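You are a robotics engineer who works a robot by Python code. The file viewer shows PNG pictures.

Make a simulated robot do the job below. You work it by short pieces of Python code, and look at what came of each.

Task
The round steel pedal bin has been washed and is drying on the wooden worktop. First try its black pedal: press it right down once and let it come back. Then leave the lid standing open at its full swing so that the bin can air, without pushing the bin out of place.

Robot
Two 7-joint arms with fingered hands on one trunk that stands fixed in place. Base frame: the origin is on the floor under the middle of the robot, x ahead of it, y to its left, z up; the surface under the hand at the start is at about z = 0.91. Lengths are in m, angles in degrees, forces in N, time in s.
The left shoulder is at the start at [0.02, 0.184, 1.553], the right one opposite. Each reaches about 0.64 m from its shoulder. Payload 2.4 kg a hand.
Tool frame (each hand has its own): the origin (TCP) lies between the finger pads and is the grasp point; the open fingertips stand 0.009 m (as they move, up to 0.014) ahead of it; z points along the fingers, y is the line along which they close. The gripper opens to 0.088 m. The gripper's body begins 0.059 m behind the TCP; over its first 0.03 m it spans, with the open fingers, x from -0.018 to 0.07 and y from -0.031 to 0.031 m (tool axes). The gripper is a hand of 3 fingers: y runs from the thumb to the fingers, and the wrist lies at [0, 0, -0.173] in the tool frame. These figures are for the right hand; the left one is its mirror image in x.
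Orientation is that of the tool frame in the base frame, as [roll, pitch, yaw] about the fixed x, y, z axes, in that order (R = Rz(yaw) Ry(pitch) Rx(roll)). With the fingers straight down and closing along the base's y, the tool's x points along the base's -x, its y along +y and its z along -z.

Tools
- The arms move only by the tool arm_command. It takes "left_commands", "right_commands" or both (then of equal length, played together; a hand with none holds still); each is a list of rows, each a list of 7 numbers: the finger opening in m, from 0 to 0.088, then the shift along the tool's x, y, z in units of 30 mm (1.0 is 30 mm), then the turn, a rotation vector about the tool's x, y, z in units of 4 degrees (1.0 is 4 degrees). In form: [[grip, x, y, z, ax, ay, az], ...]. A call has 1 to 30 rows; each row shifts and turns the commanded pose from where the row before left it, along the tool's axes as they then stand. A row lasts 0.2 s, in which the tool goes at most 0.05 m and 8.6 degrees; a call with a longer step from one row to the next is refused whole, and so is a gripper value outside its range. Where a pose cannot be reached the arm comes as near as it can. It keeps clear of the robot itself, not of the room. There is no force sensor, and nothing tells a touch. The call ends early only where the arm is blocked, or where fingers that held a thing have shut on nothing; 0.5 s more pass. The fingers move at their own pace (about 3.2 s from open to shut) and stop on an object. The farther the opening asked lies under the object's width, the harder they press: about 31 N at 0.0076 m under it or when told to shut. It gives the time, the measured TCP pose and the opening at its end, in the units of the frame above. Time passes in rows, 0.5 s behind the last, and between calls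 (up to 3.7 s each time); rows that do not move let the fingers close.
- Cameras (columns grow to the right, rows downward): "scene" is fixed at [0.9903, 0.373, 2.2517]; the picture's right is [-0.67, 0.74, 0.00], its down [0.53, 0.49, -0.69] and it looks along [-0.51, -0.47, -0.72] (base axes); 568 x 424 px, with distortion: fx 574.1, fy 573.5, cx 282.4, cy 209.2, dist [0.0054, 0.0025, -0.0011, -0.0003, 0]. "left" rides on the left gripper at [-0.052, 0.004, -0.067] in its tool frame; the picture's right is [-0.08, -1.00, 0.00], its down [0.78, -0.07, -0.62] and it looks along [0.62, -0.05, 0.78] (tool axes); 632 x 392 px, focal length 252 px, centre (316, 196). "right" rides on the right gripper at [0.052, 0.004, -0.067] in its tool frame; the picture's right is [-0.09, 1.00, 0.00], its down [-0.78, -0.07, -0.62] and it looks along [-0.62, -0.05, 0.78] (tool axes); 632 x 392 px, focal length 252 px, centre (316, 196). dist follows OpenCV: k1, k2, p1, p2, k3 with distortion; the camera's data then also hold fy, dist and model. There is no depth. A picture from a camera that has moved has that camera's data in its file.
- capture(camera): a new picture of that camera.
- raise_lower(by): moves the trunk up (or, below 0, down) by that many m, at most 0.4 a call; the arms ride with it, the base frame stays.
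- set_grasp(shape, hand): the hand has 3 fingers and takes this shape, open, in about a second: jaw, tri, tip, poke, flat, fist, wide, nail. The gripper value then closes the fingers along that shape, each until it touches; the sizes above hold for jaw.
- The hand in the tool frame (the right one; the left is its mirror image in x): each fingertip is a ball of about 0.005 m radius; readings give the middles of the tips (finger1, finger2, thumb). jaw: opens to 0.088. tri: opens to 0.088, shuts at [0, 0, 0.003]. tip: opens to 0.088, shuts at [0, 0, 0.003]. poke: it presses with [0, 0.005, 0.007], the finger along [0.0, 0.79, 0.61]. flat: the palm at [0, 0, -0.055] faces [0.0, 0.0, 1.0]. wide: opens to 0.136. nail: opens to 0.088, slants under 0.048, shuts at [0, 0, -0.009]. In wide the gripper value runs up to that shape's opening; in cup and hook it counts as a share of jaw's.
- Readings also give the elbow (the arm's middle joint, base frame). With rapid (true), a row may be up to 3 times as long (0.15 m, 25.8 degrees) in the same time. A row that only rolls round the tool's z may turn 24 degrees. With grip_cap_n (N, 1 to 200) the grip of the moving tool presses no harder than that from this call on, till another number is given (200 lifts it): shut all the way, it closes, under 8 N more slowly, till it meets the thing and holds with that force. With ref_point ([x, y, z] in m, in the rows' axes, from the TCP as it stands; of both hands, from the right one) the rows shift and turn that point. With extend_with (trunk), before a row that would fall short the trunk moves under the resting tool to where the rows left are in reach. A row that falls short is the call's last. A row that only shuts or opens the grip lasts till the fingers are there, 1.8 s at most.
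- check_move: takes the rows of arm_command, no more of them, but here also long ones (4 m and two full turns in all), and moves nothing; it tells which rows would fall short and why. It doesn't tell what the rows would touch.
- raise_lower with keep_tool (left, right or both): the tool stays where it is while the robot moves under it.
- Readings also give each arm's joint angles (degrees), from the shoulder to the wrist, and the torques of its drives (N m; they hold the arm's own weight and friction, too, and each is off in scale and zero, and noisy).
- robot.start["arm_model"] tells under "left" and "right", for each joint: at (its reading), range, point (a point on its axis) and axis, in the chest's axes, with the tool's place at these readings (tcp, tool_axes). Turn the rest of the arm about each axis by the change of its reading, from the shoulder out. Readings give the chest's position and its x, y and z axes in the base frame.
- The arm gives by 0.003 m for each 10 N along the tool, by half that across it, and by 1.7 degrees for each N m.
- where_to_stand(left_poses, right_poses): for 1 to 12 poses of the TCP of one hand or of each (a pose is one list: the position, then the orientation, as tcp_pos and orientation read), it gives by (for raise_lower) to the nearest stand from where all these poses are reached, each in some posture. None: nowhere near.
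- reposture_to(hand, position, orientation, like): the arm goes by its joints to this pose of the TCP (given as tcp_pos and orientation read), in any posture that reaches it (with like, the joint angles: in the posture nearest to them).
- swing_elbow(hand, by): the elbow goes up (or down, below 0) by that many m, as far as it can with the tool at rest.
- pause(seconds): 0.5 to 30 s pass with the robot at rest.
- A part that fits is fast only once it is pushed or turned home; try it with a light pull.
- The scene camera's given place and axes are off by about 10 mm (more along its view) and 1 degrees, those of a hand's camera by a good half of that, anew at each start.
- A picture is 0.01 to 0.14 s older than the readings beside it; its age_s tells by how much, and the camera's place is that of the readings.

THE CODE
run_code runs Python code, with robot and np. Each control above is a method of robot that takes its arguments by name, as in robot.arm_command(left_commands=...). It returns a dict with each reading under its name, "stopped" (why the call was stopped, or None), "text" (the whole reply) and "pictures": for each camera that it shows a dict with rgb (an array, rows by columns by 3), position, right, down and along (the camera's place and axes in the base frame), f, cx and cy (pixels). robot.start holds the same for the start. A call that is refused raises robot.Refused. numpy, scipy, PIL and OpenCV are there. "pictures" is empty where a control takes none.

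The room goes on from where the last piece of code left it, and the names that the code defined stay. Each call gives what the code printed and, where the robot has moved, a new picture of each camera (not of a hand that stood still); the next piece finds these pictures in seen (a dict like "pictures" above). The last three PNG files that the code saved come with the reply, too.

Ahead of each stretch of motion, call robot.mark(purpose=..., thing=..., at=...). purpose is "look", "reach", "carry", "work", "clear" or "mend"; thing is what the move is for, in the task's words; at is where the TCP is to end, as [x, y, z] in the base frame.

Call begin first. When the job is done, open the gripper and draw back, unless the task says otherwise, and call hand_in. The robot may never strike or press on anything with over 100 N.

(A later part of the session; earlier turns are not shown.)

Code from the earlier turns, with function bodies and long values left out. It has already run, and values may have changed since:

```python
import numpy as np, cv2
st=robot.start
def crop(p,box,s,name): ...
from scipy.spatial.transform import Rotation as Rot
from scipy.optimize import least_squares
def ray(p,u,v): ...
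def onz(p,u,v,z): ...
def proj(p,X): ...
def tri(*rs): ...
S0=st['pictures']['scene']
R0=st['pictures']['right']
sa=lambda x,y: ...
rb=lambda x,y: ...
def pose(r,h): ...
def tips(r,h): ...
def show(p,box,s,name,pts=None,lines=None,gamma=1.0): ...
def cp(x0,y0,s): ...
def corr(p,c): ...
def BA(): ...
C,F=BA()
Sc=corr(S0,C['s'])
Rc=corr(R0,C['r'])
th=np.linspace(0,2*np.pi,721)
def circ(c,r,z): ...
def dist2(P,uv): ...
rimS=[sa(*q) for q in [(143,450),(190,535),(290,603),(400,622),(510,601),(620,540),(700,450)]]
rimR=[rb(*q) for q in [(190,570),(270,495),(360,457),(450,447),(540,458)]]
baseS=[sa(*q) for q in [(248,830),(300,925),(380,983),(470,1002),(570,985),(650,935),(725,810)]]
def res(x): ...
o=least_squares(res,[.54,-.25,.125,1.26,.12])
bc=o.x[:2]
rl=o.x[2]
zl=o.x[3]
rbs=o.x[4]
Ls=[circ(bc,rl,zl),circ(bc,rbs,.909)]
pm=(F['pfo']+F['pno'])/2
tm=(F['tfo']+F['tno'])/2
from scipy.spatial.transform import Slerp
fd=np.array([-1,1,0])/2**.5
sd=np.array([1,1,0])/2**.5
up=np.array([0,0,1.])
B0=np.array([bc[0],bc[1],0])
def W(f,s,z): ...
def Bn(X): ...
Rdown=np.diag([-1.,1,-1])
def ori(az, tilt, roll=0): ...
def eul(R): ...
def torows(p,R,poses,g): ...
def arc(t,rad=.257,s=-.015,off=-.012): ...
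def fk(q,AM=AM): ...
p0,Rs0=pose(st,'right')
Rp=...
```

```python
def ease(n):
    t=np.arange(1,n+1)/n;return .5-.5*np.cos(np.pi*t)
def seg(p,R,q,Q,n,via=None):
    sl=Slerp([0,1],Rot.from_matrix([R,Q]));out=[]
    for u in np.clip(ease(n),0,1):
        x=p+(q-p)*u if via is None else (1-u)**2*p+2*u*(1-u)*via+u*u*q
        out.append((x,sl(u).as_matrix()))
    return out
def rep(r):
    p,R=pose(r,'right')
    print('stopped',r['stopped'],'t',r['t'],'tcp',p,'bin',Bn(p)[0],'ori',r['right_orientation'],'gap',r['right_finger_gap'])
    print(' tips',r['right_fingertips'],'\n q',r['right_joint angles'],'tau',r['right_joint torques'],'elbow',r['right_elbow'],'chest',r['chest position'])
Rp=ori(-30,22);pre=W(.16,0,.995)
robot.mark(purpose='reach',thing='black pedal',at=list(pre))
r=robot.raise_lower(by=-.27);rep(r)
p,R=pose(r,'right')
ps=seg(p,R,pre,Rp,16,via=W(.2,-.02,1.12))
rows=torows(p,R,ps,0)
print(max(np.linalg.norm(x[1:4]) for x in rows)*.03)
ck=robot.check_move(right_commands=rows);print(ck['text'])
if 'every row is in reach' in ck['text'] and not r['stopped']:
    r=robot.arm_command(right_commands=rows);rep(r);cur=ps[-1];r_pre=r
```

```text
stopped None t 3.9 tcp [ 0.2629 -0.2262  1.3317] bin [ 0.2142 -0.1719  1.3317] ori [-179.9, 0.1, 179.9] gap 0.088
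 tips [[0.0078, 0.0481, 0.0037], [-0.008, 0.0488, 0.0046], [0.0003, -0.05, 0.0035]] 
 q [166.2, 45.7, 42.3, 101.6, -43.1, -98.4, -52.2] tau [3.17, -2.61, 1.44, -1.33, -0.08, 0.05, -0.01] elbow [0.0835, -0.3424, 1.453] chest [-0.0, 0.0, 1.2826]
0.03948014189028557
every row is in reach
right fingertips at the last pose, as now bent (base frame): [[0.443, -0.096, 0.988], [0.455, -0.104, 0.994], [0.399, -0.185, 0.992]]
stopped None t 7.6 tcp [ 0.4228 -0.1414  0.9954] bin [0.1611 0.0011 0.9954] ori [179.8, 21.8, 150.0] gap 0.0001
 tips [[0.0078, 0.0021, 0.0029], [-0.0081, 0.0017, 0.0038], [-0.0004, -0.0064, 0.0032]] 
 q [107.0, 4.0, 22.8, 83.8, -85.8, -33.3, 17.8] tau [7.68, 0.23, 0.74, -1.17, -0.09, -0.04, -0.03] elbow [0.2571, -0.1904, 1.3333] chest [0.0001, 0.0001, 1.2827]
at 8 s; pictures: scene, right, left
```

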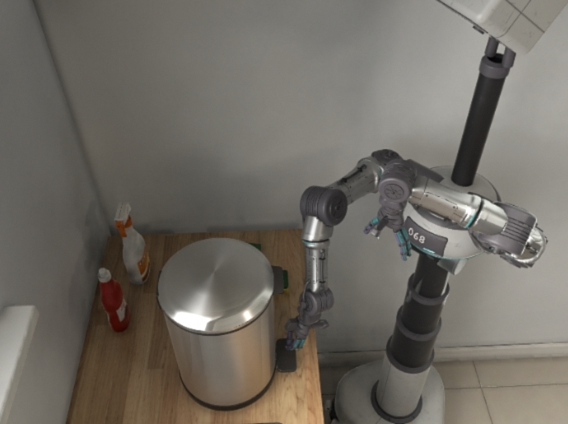

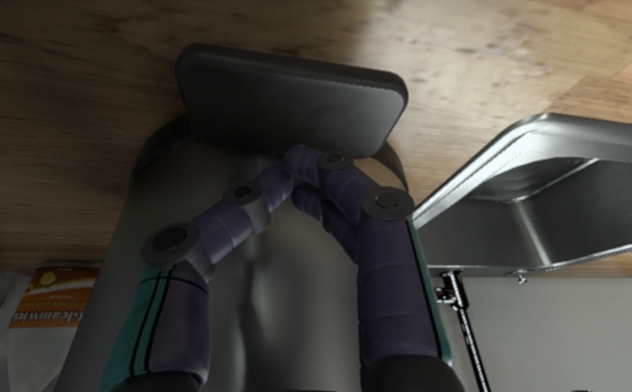

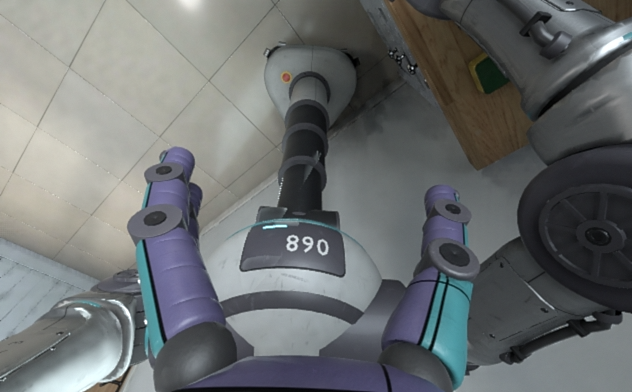

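```python
S1=seen['scene'];R1=seen['right']
print(r['pictures'].keys())
Sc=corr(S1,C['s']);Rc=corr(R1,C['r'])
def rect(f0,f1,w,z): return np.array([W(f0,-w,z),W(f1,-w,z),W(f1,w,z),W(f0,w,z),W(f0,-w,z)])
show(Rc,(120,0,460,240),4,'a.png',tips(r,'right'),[rect(.127,.176,.046,.95)],gamma=.55)
show(Sc,(250,290,350,390),10,'b.png',tips(r,'right'),[rect(.127,.176,.046,.95)],gamma=.7)
```

```text
dict_keys([])
at 8 s; pictures: a.png, b.png
```

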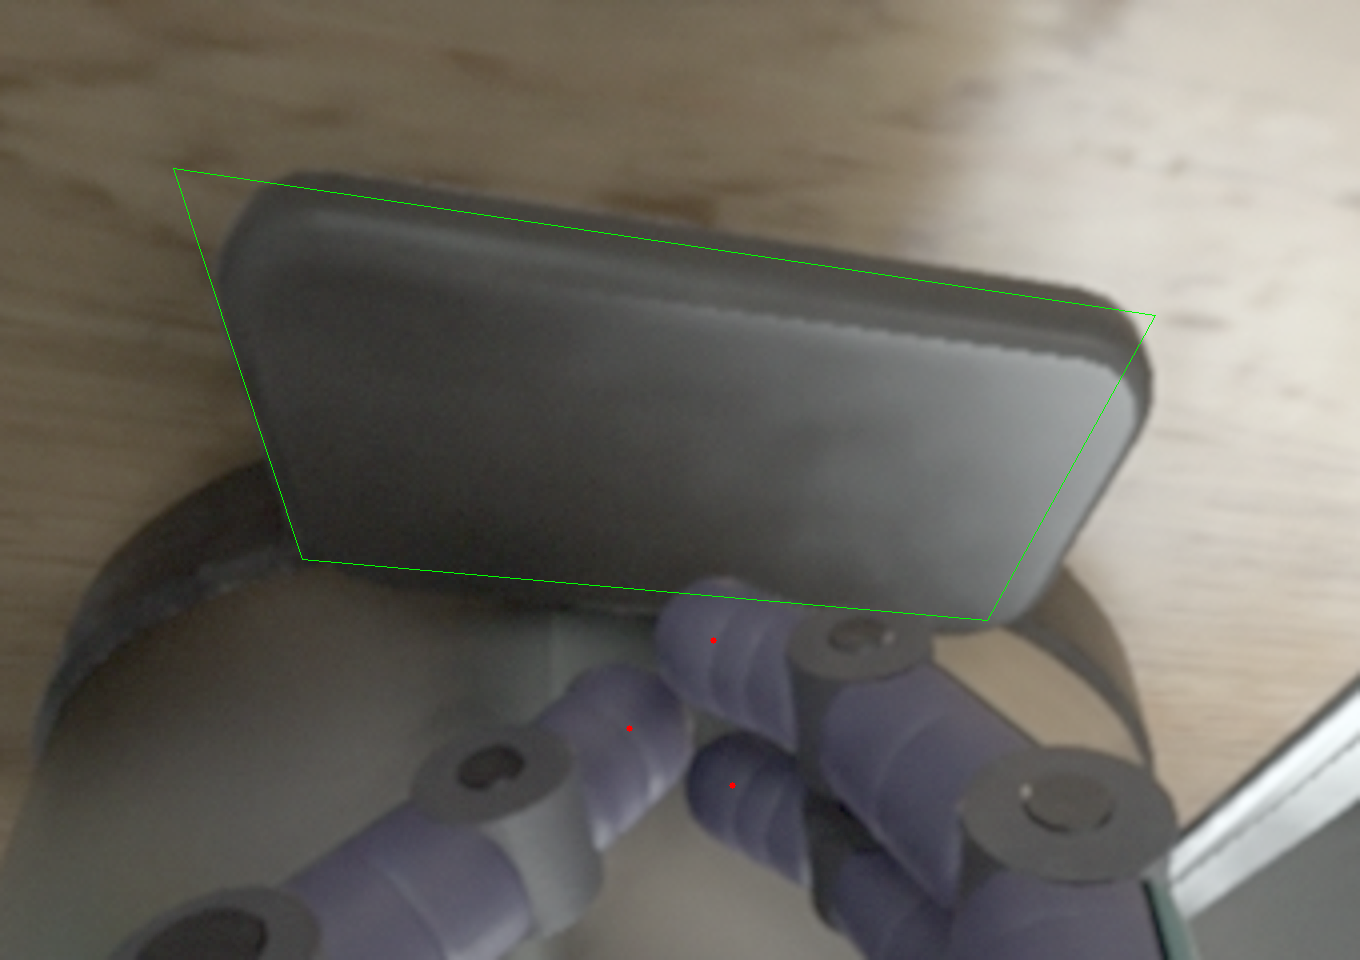

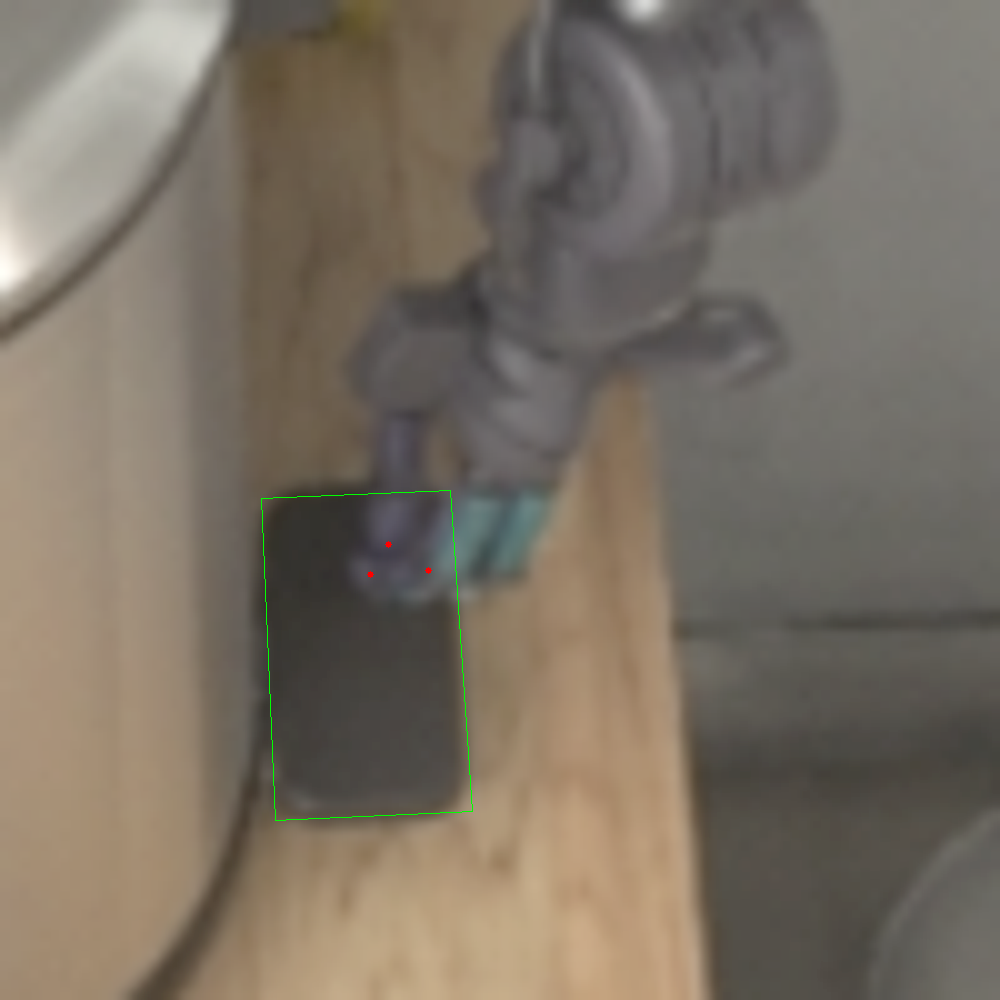

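```python
def go(ps,g=0,**kw):
    global cur,r
    rows=torows(*cur,ps,g)
    r=robot.arm_command(right_commands=rows,**kw);cur=ps[-1];rep(r)
    print(' cmd bin',Bn(cur[0])[0],'err',Bn(pose(r,'right')[0])[0]-Bn(cur[0])[0])
    return r
tgt=W(.155,.002,.944)
robot.mark(purpose='work',thing='black pedal',at=list(tgt))
zs=[.991,.983,.975,.969,.965,.962,.959,.956,.953,.950,.947,.944]
fs=[.159,.157,.1555]+[.155]*9
go([(W(f,.002,z),Rp) for f,z in zip(fs,zs)]);r_p1=r
```

```text
stopped None t 10.5 tcp [ 0.4297 -0.1424  0.9487] bin [0.1555 0.0053 0.9487] ori [179.8, 21.8, 150.1] gap 0.0001
 tips [[0.0086, -0.0061, -0.0024], [-0.0082, -0.0028, 0.0015], [-0.0002, 0.006, -0.0012]] 
 q [96.5, 2.4, 22.2, 73.3, -87.7, -31.6, 17.3] tau [1.17, 0.04, -1.06, 1.35, 0.42, -0.19, 0.02] elbow [0.2615, -0.1835, 1.2853] chest [0.0005, 0.0003, 1.2835]
 cmd bin [0.155 0.002 0.944] err [0.0005 0.0033 0.0047]
at 11 s; pictures: scene, right
```

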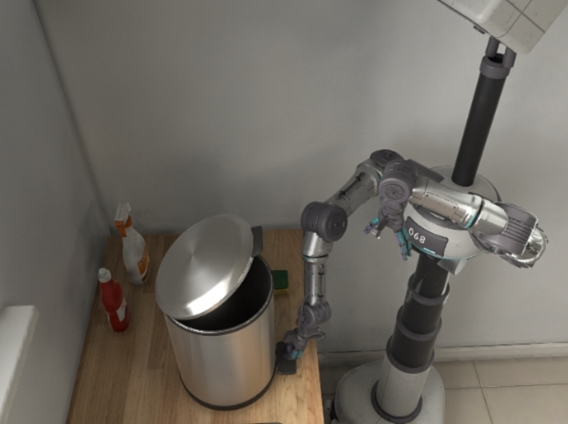

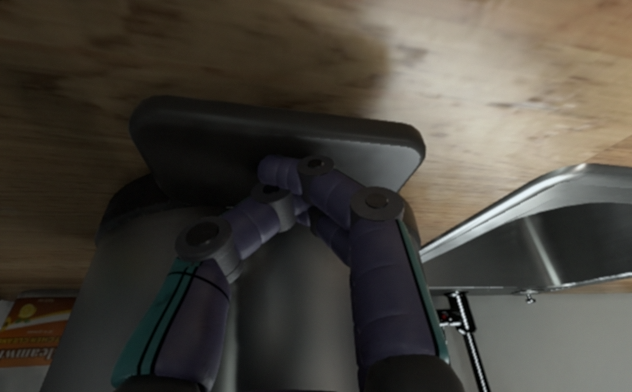

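```python
S2=seen['scene'];R2=seen['right']
HG=[-.123,1.258]
def lidpt(t,f,s,z):
    t=np.radians(t);a=f-HG[0];b=z-HG[1]
    return W(HG[0]+a*np.cos(t)-b*np.sin(t),s,HG[1]+a*np.sin(t)+b*np.cos(t))
def lidlines(t):
    return [np.array([lidpt(t,rl*np.cos(a),rl*np.sin(a),1.258) for a in th[::8]]),np.array([lidpt(t,f,s,1.264) for f,s in[(.118,-.0345),(.144,-.0345),(.144,.0345),(.118,.0345)]])]
def force(r,r0):
    # rough contact force from torque change
    q=r['right_joint angles'];p,R,P,A=fk(q);J=np.cross(A,p-P)
    d=np.array(r['right_joint torques'])-np.array(r0['right_joint torques'])
    return np.linalg.lstsq(J,d,rcond=None)[0]
print(force(r,r_pre),Bn(tips(r,'right')))
Sc=corr(S2,C['s']);Rc=corr(R2,C['r'])
show(Sc,(130,190,340,424),5,'a.png',tips(r,'right'),lidlines(26)+Ls,gamma=.7)
show(Rc,(100,60,460,280),4,'b.png',tips(r,'right'),[rect(.127,.174,.045,.94)],gamma=.5)
```

```text
[ -0.8222  -1.2447 -15.3066] [[ 0.1624 -0.003   0.9477]
 [ 0.1469  0.0047  0.9503]
 [ 0.1573  0.011   0.9499]]
at 11 s; pictures: a.png, b.png
```

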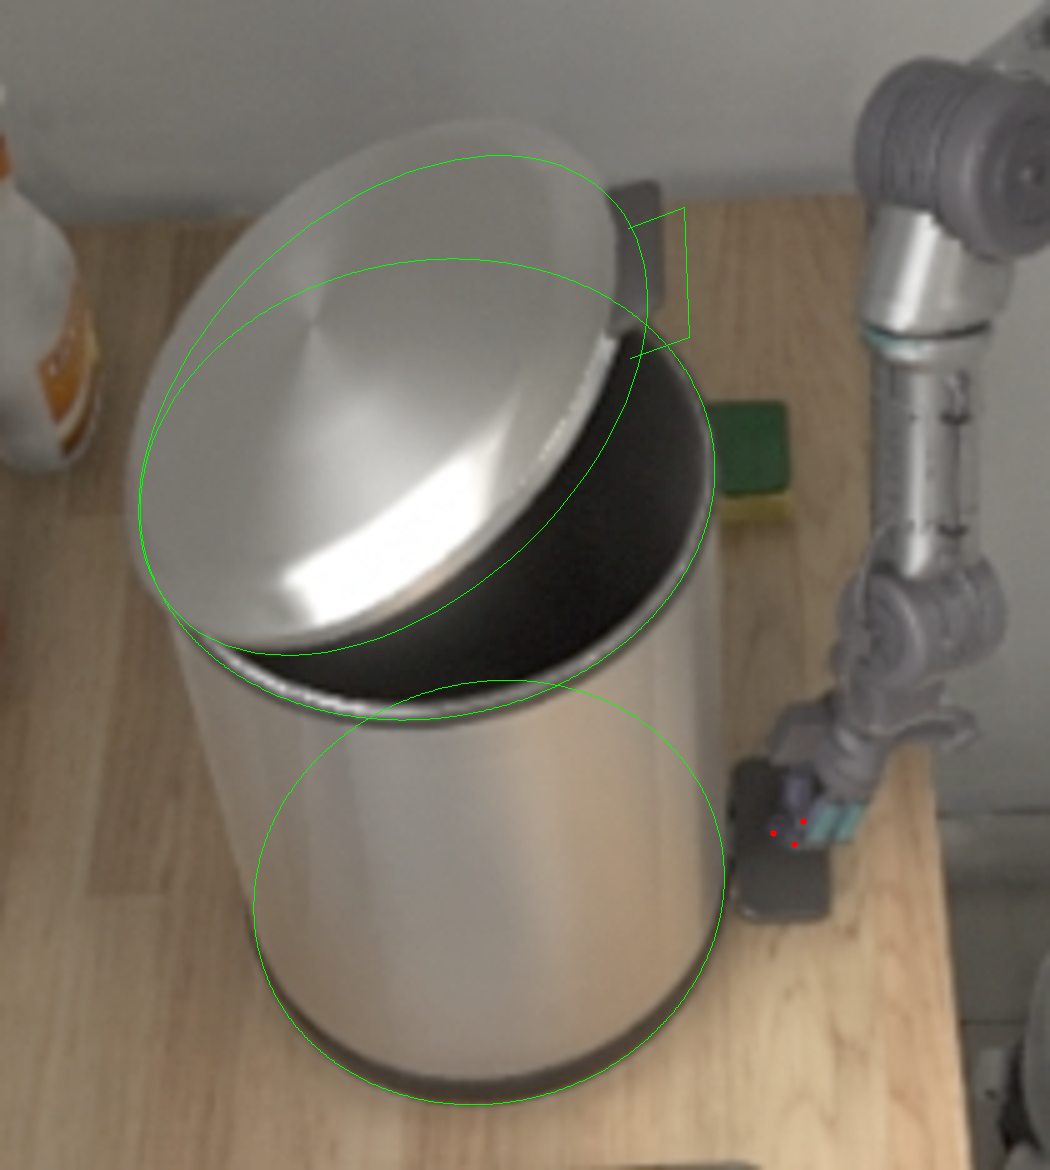

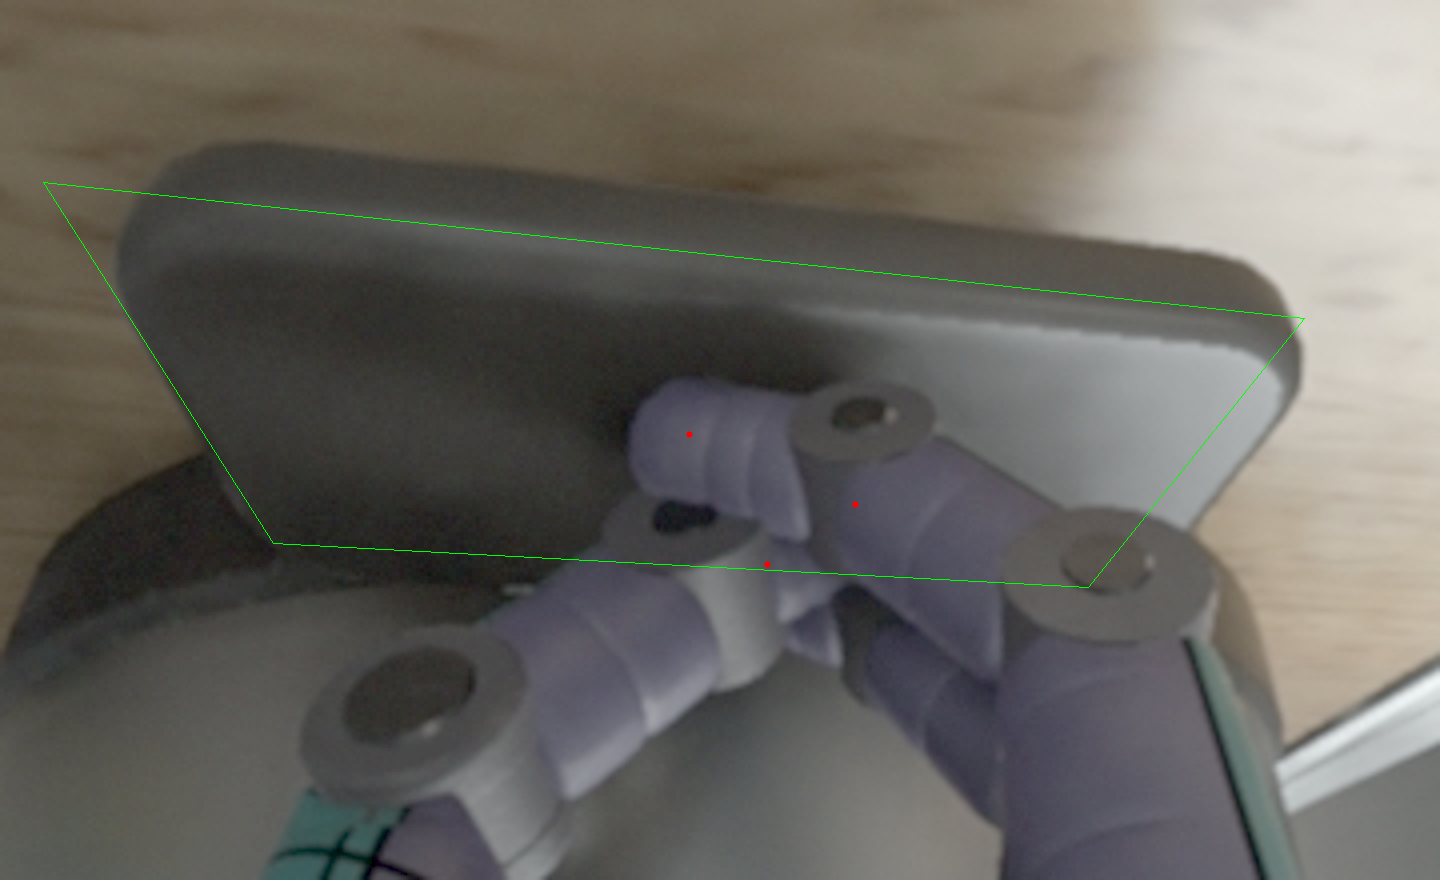

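```python
tgt=W(.154,.002,.929)
robot.mark(purpose='work',thing='black pedal',at=list(tgt))
go([(W(f,.002,z),Rp) for f,z in zip(np.linspace(.155,.154,8),np.linspace(.944,.929,9)[1:])]);r_p2=r
print(force(r,r_pre),Bn(tips(r,'right')))
```

```text
stopped None t 13.7 tcp [ 0.4281 -0.1419  0.9319] bin [0.157  0.0045 0.9319] ori [179.9, 21.8, 150.0] gap 0.0001
 tips [[0.0086, -0.0061, -0.0024], [-0.0078, -0.0031, 0.0026], [0.0002, 0.0047, -0.0017]] 
 q [92.7, 1.7, 21.8, 69.2, -87.5, -30.9, 16.5] tau [3.2, 0.64, -0.71, 0.06, 0.23, -0.36, -0.07] elbow [0.2609, -0.1809, 1.2723] chest [0.0002, 0.0003, 1.2835]
 cmd bin [0.154 0.002 0.929] err [0.003  0.0025 0.0029]
[  1.1358  -1.7719 -11.8229] [[ 0.1639 -0.0037  0.9309]
 [ 0.1482  0.0036  0.9324]
 [ 0.159   0.0088  0.9334]]
at 14 s; pictures: scene, right
```

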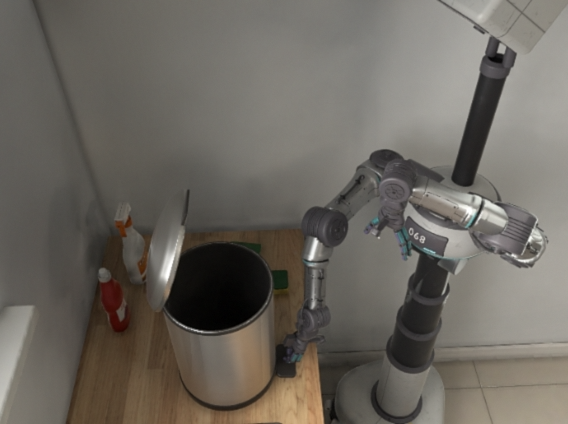

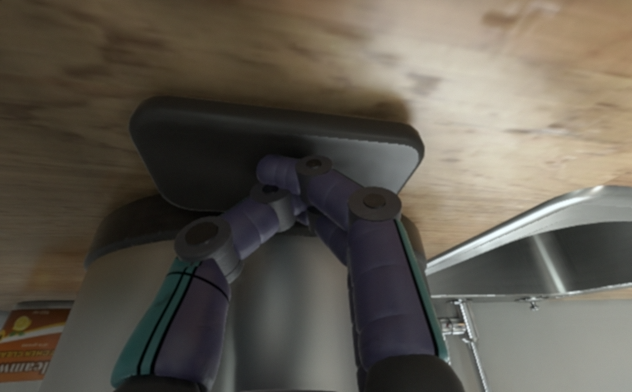

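```python
S3=seen['scene'];R3=seen['right']
Sc=corr(S3,C['s'])
show(Sc,(120,170,320,424),5,'a.png',tips(r,'right'),lidlines(75)+Ls,gamma=.7)
show(Sc,(130,170,230,330),7,'b.png',gamma=.7)
```

```text
at 14 s; pictures: a.png, b.png
```

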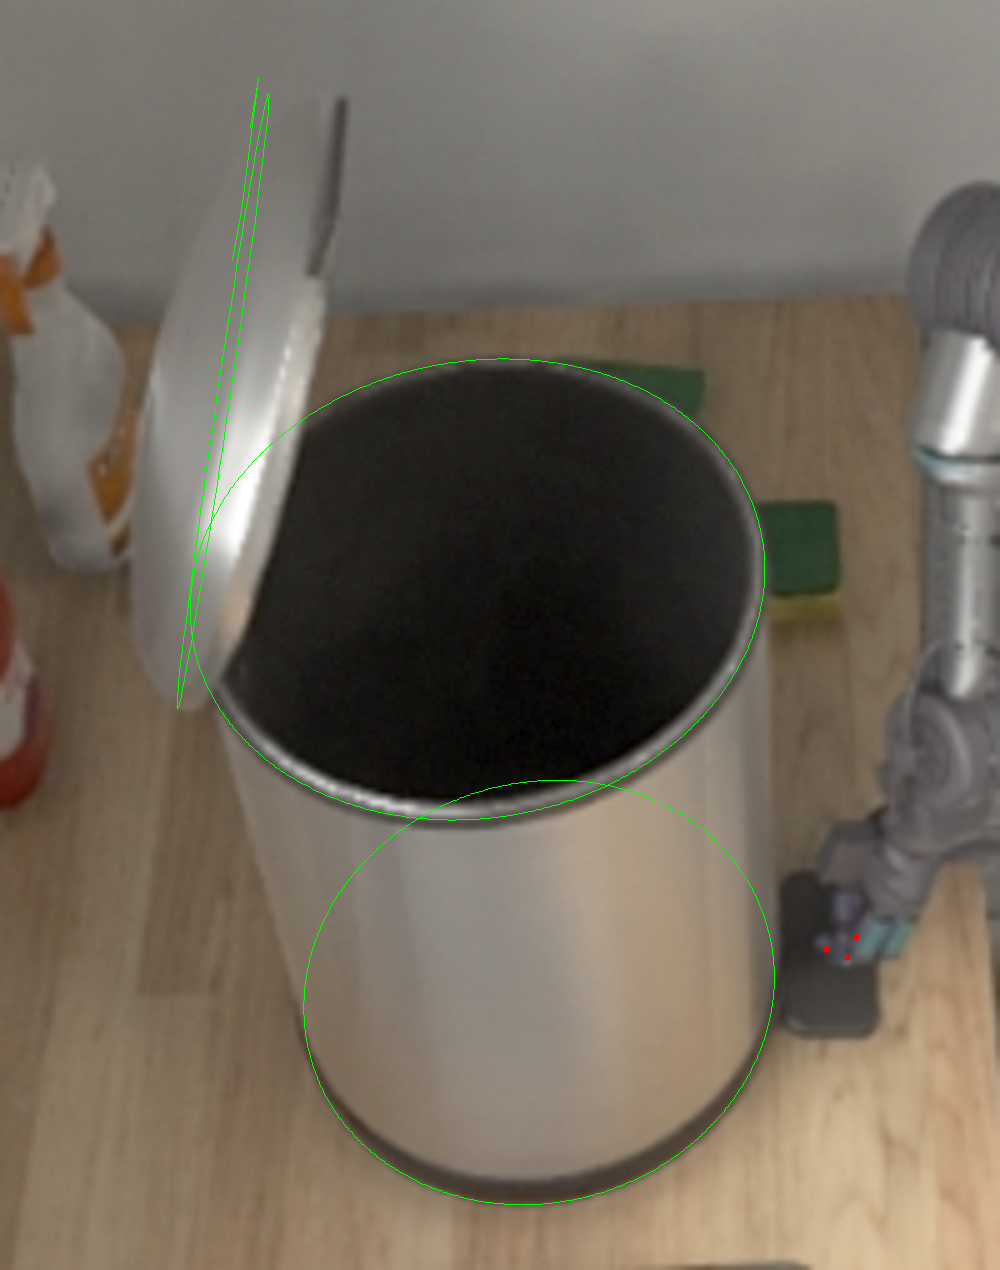

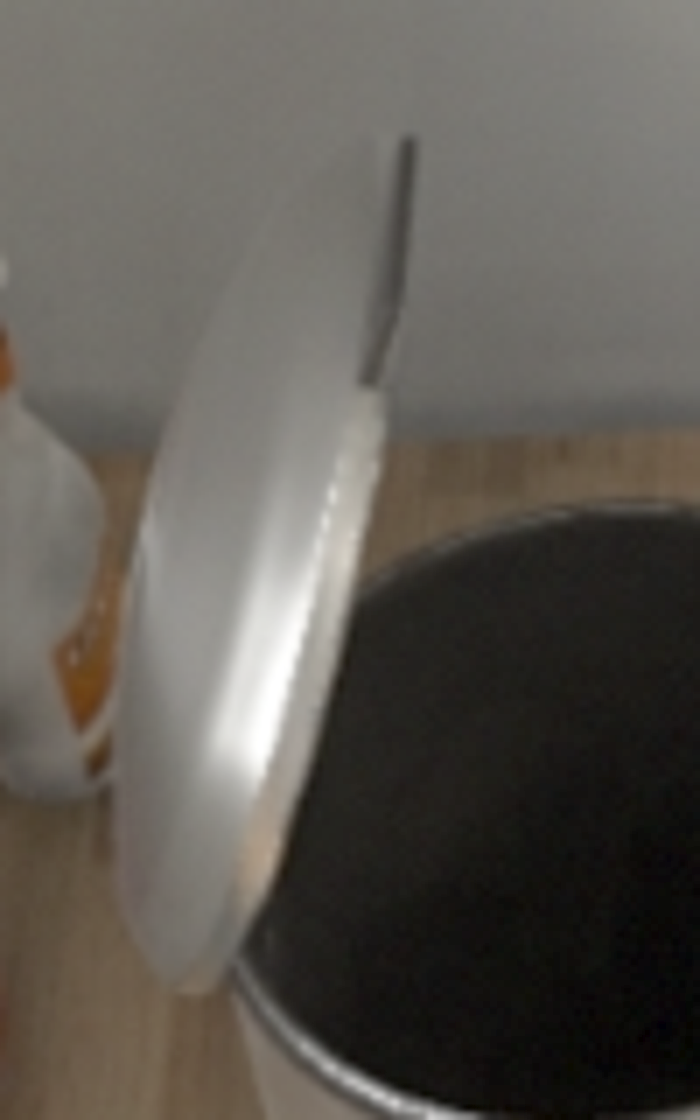

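```python
tgt=W(.155,.002,.9235)
robot.mark(purpose='work',thing='black pedal',at=list(tgt))
go([(W(f,.002,z),Rp) for f,z in zip(np.linspace(.154,.155,4),np.linspace(.929,.9235,5)[1:])]);r_p3=r
print(force(r,r_pre),Bn(tips(r,'right')))
```

```text
stopped None t 16.6 tcp [ 0.4311 -0.1423  0.9302] bin [0.1546 0.0063 0.9302] ori [179.8, 22.1, 150.0] gap 0.0001
 tips [[0.0081, -0.0065, -0.0033], [-0.0079, -0.0044, 0.0011], [-0.0003, 0.0055, -0.0015]] 
 q [92.3, 1.4, 21.7, 68.5, -87.5, -30.9, 16.5] tau [-2.0, 0.64, -0.9, 2.27, 0.76, -0.08, -0.05] elbow [0.2609, -0.1807, 1.267] chest [-0.0005, -0.0, 1.2827]
 cmd bin [0.155  0.002  0.9235] err [-0.0004  0.0043  0.0067]
[  0.2033  -1.3071 -23.5691] [[ 0.1613 -0.0022  0.9302]
 [ 0.1459  0.0041  0.9321]
 [ 0.1563  0.0115  0.9317]]
at 17 s; pictures: scene
```

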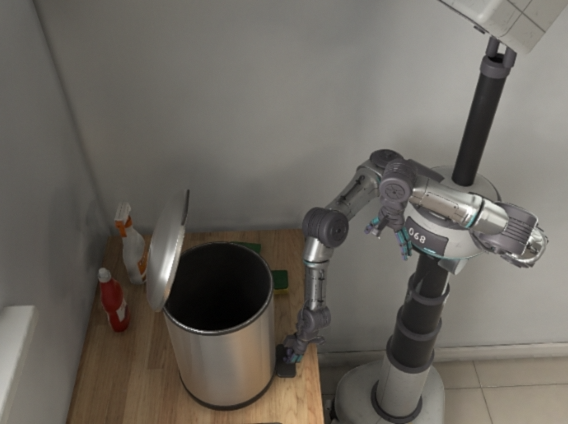

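```python
def ons(p,uv,s):
    o,d=ray(p,*uv);return Bn(o+d*(s-(o-B0)@sd)/(d@sd))[0]
Sc=corr(S0,C['s'])
c1=cp(130,190,5);c2=cp(120,170,5)
sf=Bn(F['tfo'])[0,1];sn=Bn(F['tno'])[0,1];print(sf,sn,Bn(F['hinge']))
pts=[]
for a,b in[(sa(760,282),sa(767,414)),(c1(660,178),c1(665,306)),(c2(341,97),c2(332,222))]:
    A=ons(Sc,a,sf);Bb=ons(Sc,b,sn);print(A,Bb);pts.append(((A+Bb)/2)[[0,2]])
pts=np.array(pts)
o=least_squares(lambda x:np.linalg.norm(pts-x[:2],axis=1)-x[2],[-.12,1.26,.27]);print(o.x)
for h in([-.123,1.258],[-.123,1.264],[-.118,1.262]):
    d=pts-h;print(h,np.linalg.norm(d,axis=1),np.degrees(np.arctan2(d[:,1],d[:,0])))
print(np.abs(seen['scene']['rgb'][180:320,140:200].astype(float)-S3['rgb'][180:320,140:200]).mean())
show(S0,(255,255,305,305),18,'a.png',gamma=.6)
show(S2,(235,215,285,275),16,'b.png',gamma=.6)
```

```text
-0.0338972957059875 0.034643348249054386 [[-0.1213 -0.0343  1.2668]]
[ 0.1445 -0.0339  1.2659] [0.1444 0.0346 1.2623]
[ 0.1052 -0.0339  1.3993] [0.1057 0.0346 1.3999]
[-0.0301 -0.0339  1.5068] [-0.0282  0.0346  1.5097]
[-0.1166  1.2623  0.2611]
[-0.123, 1.258] [0.2675 0.2687 0.2673] [ 1.3062 31.7847 69.441 ]
[-0.123, 1.264] [0.2674 0.2656 0.2617] [ 0.0209 30.6846 68.9797]
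[-0.118, 1.262] [0.2624 0.2624 0.2618] [ 0.4579 31.6174 70.1581]
0.9380555555555555
at 17 s; pictures: a.png, b.png
```

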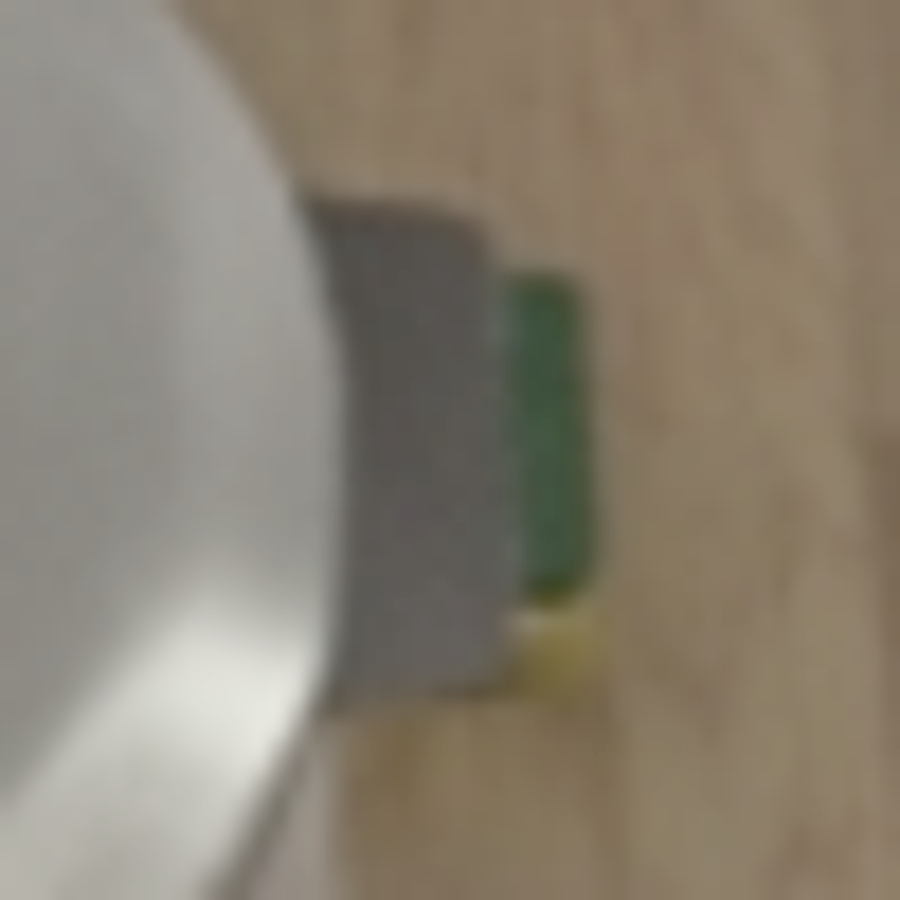

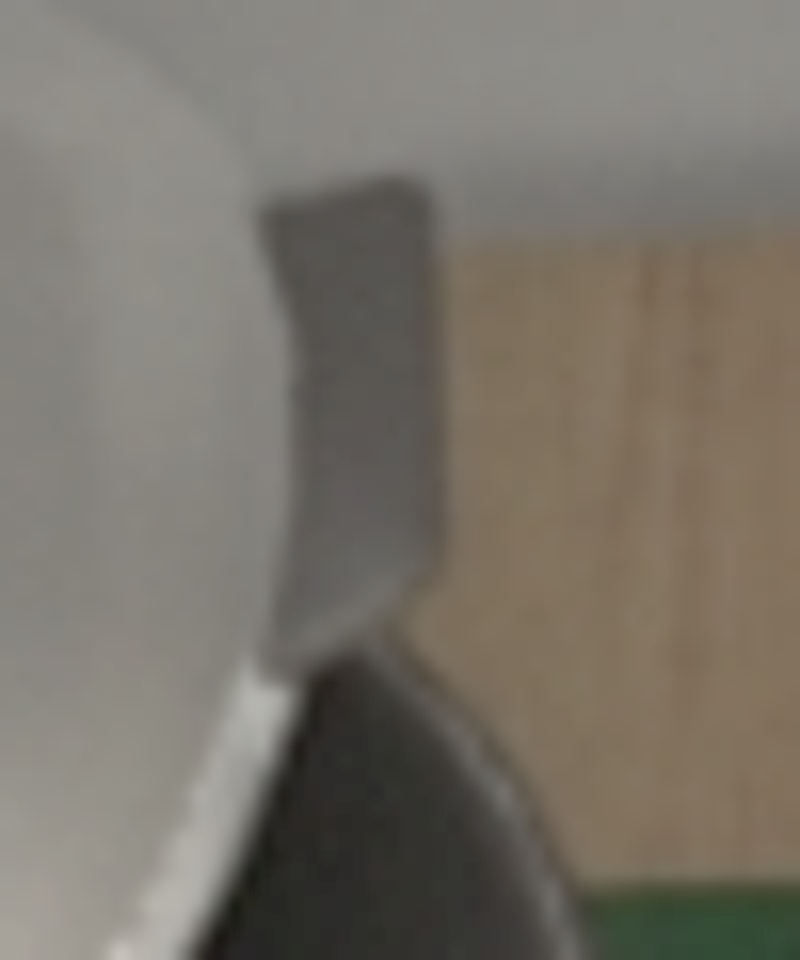

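```python
Rl=ori(-25,88)
rel=[(W(.155,.002,z),Rp) for z in [.927,.931,.935,.939,.943,.947,.951,.954,.957,.960,.964,.970]]
away=W(.185,-.018,1.025)
ps2=seg(rel[-1][0],Rp,away,Rl,14,via=W(.158,0,1.02))
rows=torows(*cur,rel+ps2,0)
print(max(np.linalg.norm(x[4:]) for x in rows)*4)
# lowest point of the camera body on the way
print(min((p+R@np.array([.07,0,-.059]))[2] for p,R in ps2))
ck=robot.check_move(right_commands=rows);print(ck['text'])
if 'every row is in reach' in ck['text']:
    robot.mark(purpose='clear',thing='black pedal',at=list(away))
    go(rel+ps2)
```

```text
7.361855602148776
0.9571017124141108
every row is in reach
right fingertips at the last pose, as now bent (base frame): [[0.387, -0.141, 1.017], [0.393, -0.141, 1.033], [0.394, -0.131, 1.025]]
stopped None t 22.2 tcp [ 0.3928 -0.1369  1.0243] bin [ 0.1855 -0.0169  1.0243] ori [173.7, 87.7, 148.9] gap 0.0001
 tips [[0.0077, -0.0048, 0.0019], [-0.008, -0.0049, 0.0018], [0.0004, 0.003, -0.0018]] 
 q [87.0, -15.7, 12.6, 93.2, -139.9, -101.1, 83.9] tau [6.48, -0.18, 0.19, -0.36, -0.05, -0.19, -0.04] elbow [0.2447, -0.1131, 1.2468] chest [0.001, 0.0001, 1.2833]
 cmd bin [ 0.185 -0.018  1.025] err [ 0.0005  0.0011 -0.0007]
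at 23 s; pictures: scene, right
```

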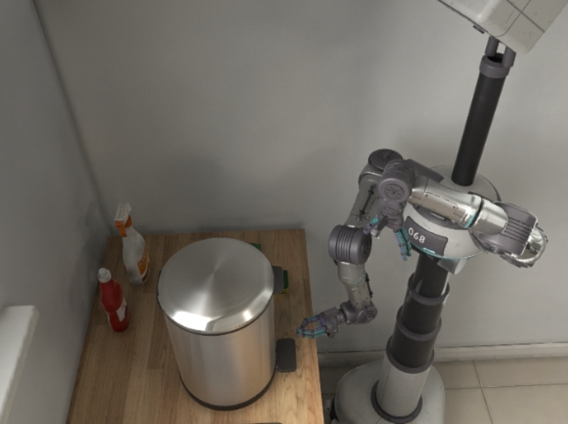

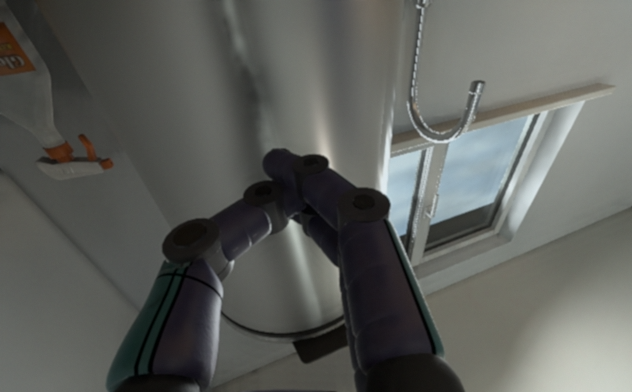

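```python
S4=seen['scene'];R4=seen['right']
robot.mark(purpose='reach',thing='lid',at=list(W(.134,-.016,1.236)))
r=robot.raise_lower(by=.21);rep(r)
cur=(cur[0]+np.array([0,0,.21]),cur[1])
```

```text
stopped None t 26.7 tcp [ 0.3925 -0.1361  1.2343] bin [ 0.1862 -0.0166  1.2343] ori [174.0, 87.7, 149.0] gap 0.03
 tips [[0.0085, -0.0067, 0.0023], [-0.0082, -0.0068, 0.0018], [0.0012, 0.0002, -0.0046]] 
 q [87.4, -15.3, 13.2, 93.7, -140.1, -101.5, 83.6] tau [6.79, 0.17, 0.41, -0.16, -0.04, -0.27, -0.03] elbow [0.2482, -0.1148, 1.4593] chest [-0.0003, -0.0003, 1.4943]
at 27 s; pictures: scene, right, left
```

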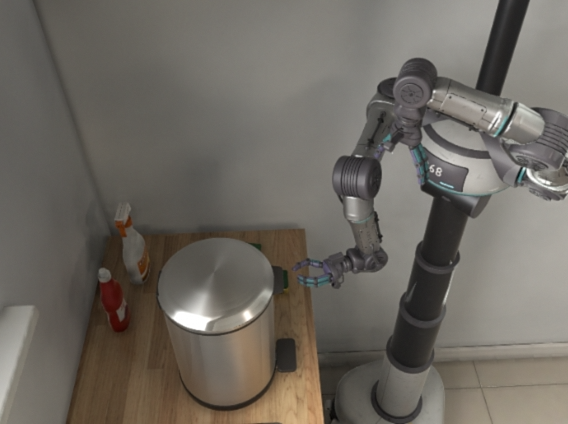

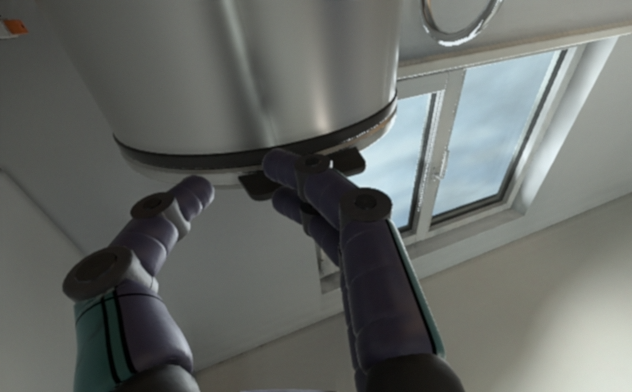

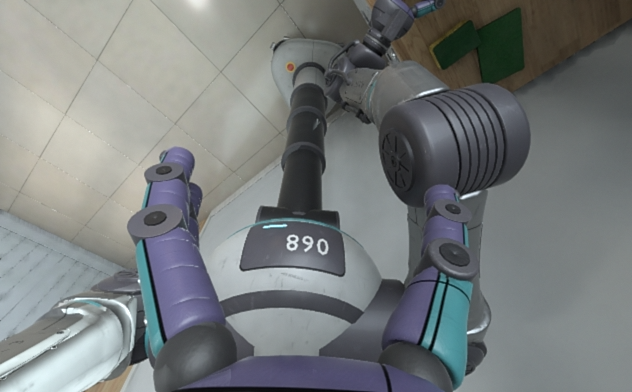

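```python
print(r['text'])
c=robot.capture(camera='right');print(c['text'])
R5=c['pictures']['right'];Rc=corr(R5,C['r'])
HG=[-.121,1.260]
show(Rc,(90,70,420,280),4,'a.png',tips(c if 'right_fingertips' in c else r,'right'),lidlines(0),gamma=.6)
show(corr(R4,C['r']),(210,290,380,392),7,'b.png',None,lidlines(0),gamma=.6)
```

```text
t: 26.7
left_tcp_pos: [0.2756, -0.0092, 1.5675]
left_orientation: [-180.0, 0.0, 180.0]
left_finger_gap: 0.0878
left_shape: jaw
left_fingertips: [[-0.0079, 0.0489, 0.0035], [0.0083, 0.049, 0.0029], [0.0004, -0.0501, 0.0027]]
left_joint angles: [139.0, 5.1, 82.4, 70.8, 137.4, 103.2, -21.9]
left_joint torques: [6.34, 0.62, 1.32, -1.94, 0.01, 0.08, -0.07]
left_elbow: [0.1811, 0.1817, 1.6698]
right_tcp_pos: [0.3925, -0.1361, 1.2343]
right_orientation: [174.0, 87.7, 149.0]
right_finger_gap: 0.03
right_shape: jaw
right_fingertips: [[0.0085, -0.0067, 0.0023], [-0.0082, -0.0068, 0.0018], [0.0012, 0.0002, -0.0046]]
right_joint angles: [87.4, -15.3, 13.2, 93.7, -140.1, -101.5, 83.6]
right_joint torques: [6.79, 0.17, 0.41, -0.16, -0.04, -0.27, -0.03]
right_elbow: [0.2482, -0.1148, 1.4593]
trunk travel left (down, up): [-0.707, 0.123]
chest position: [-0.0003, -0.0003, 1.4943]
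chest axes: [[1.0, 0.0, -0.0003], [0.0, 1.0, 0.0], [0.0003, 0.0, 1.0]]
taken
at 29 s; pictures: a.png, b.png
```

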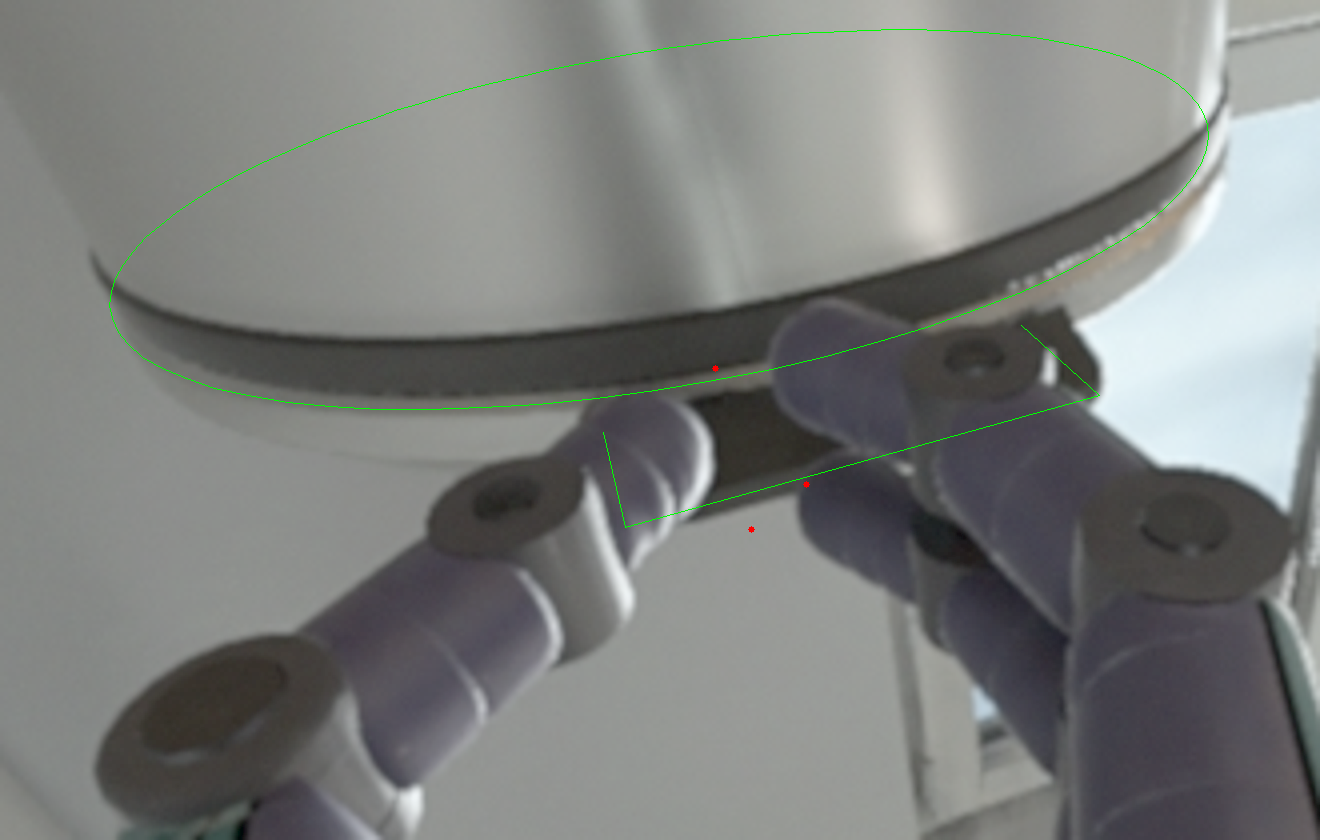

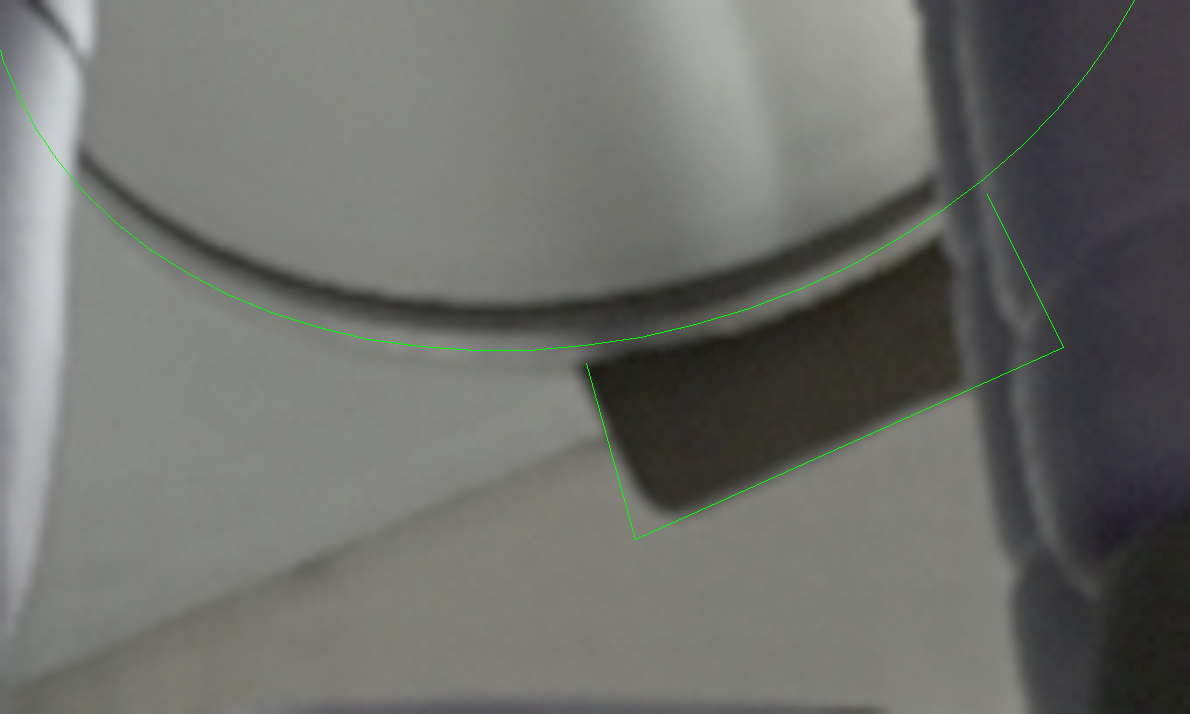

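```python
G=.03
Rt=ori(-33,89)
f2=np.array([-.008,.020,.0085])
tgt=W(.134,-.017,1.249)-Rt@f2
robot.mark(purpose='reach',thing='lid',at=list(tgt))
ps=seg(*cur,tgt,Rt,8)
go(ps,G);r_ins=r
print(Bn(tips(r,'right')))
```

```text
stopped None t 31.1 tcp [ 0.4121 -0.1844  1.2396] bin [ 0.1382 -0.0369  1.2396] ori [-172.9, 88.9, 154.3] gap 0.0298
 tips [[0.0084, 0.02, 0.0034], [-0.0074, 0.0198, 0.0033], [0.0, -0.0212, 0.0036]] 
 q [88.3, -10.4, 11.2, 89.7, -137.2, -97.6, 82.4] tau [6.32, 0.23, 0.0, -0.66, -0.11, -0.21, -0.05] elbow [0.2543, -0.1399, 1.4603] chest [-0.0004, -0.0003, 1.4944]
 cmd bin [ 0.1383 -0.0384  1.2411] err [-0.0001  0.0015 -0.0015]
[[ 0.1393 -0.0167  1.2311]
 [ 0.139  -0.0168  1.2469]
 [ 0.1302 -0.0568  1.2396]]
at 31 s; pictures: scene, right
```

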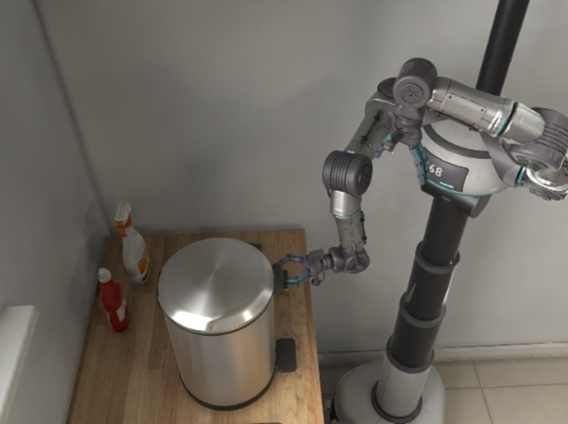

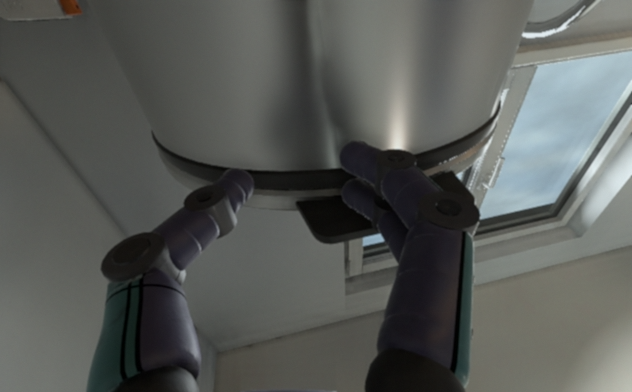

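```python
S6=seen['scene'];R6=seen['right']
Rc=corr(R6,C['r'])
show(Rc,(180,110,500,290),4,'a.png',tips(r,'right'),lidlines(0),gamma=.6)
show(corr(S6,C['s']),(250,235,340,305),12,'b.png',tips(r,'right'),lidlines(0),gamma=.6)
f2=np.array(r['right_fingertips'][1])
def arcpose(t,f=.132,s=-.018,z=1.256):
    az=np.interp(t,[0,20,88],[-33,-31,-18]);R=ori(az,89)
    return lidpt(t,f,s,z)-R@f2,R
angs=list(range(0,100,5))
ck=robot.check_move(right_commands=torows(*cur,[arcpose(t) for t in angs],G));print(ck['text'])
for t in(80,85,90,95): p,R=arcpose(t);print(t,p,np.linalg.norm(p-R[:,2]*.173-[.02,-.184,1.494]))
```

```text
right hand would fall short: row 16, 17, 18, 19, 20 (row 16: joint 5 at its end (1 is at the shoulder); short by 0.02 m and 1.0 degrees; another posture of the arm reaches the last pose; with extend_with the robot looks for a place from which the rows are in reach)
right fingertips at the last pose, as now bent (base frame): [[0.622, -0.366, 1.496], [0.623, -0.366, 1.512], [0.61, -0.405, 1.504]]
80 [ 0.5651 -0.338   1.5011] 0.3940806444460711
85 [ 0.5808 -0.3536  1.5043] 0.41322983305076344
90 [ 0.5965 -0.3693  1.5057] 0.43286192157880055
95 [ 0.6121 -0.3849  1.505 ] 0.45255983191954624
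at 31 s; pictures: scene, a.png, b.png
```

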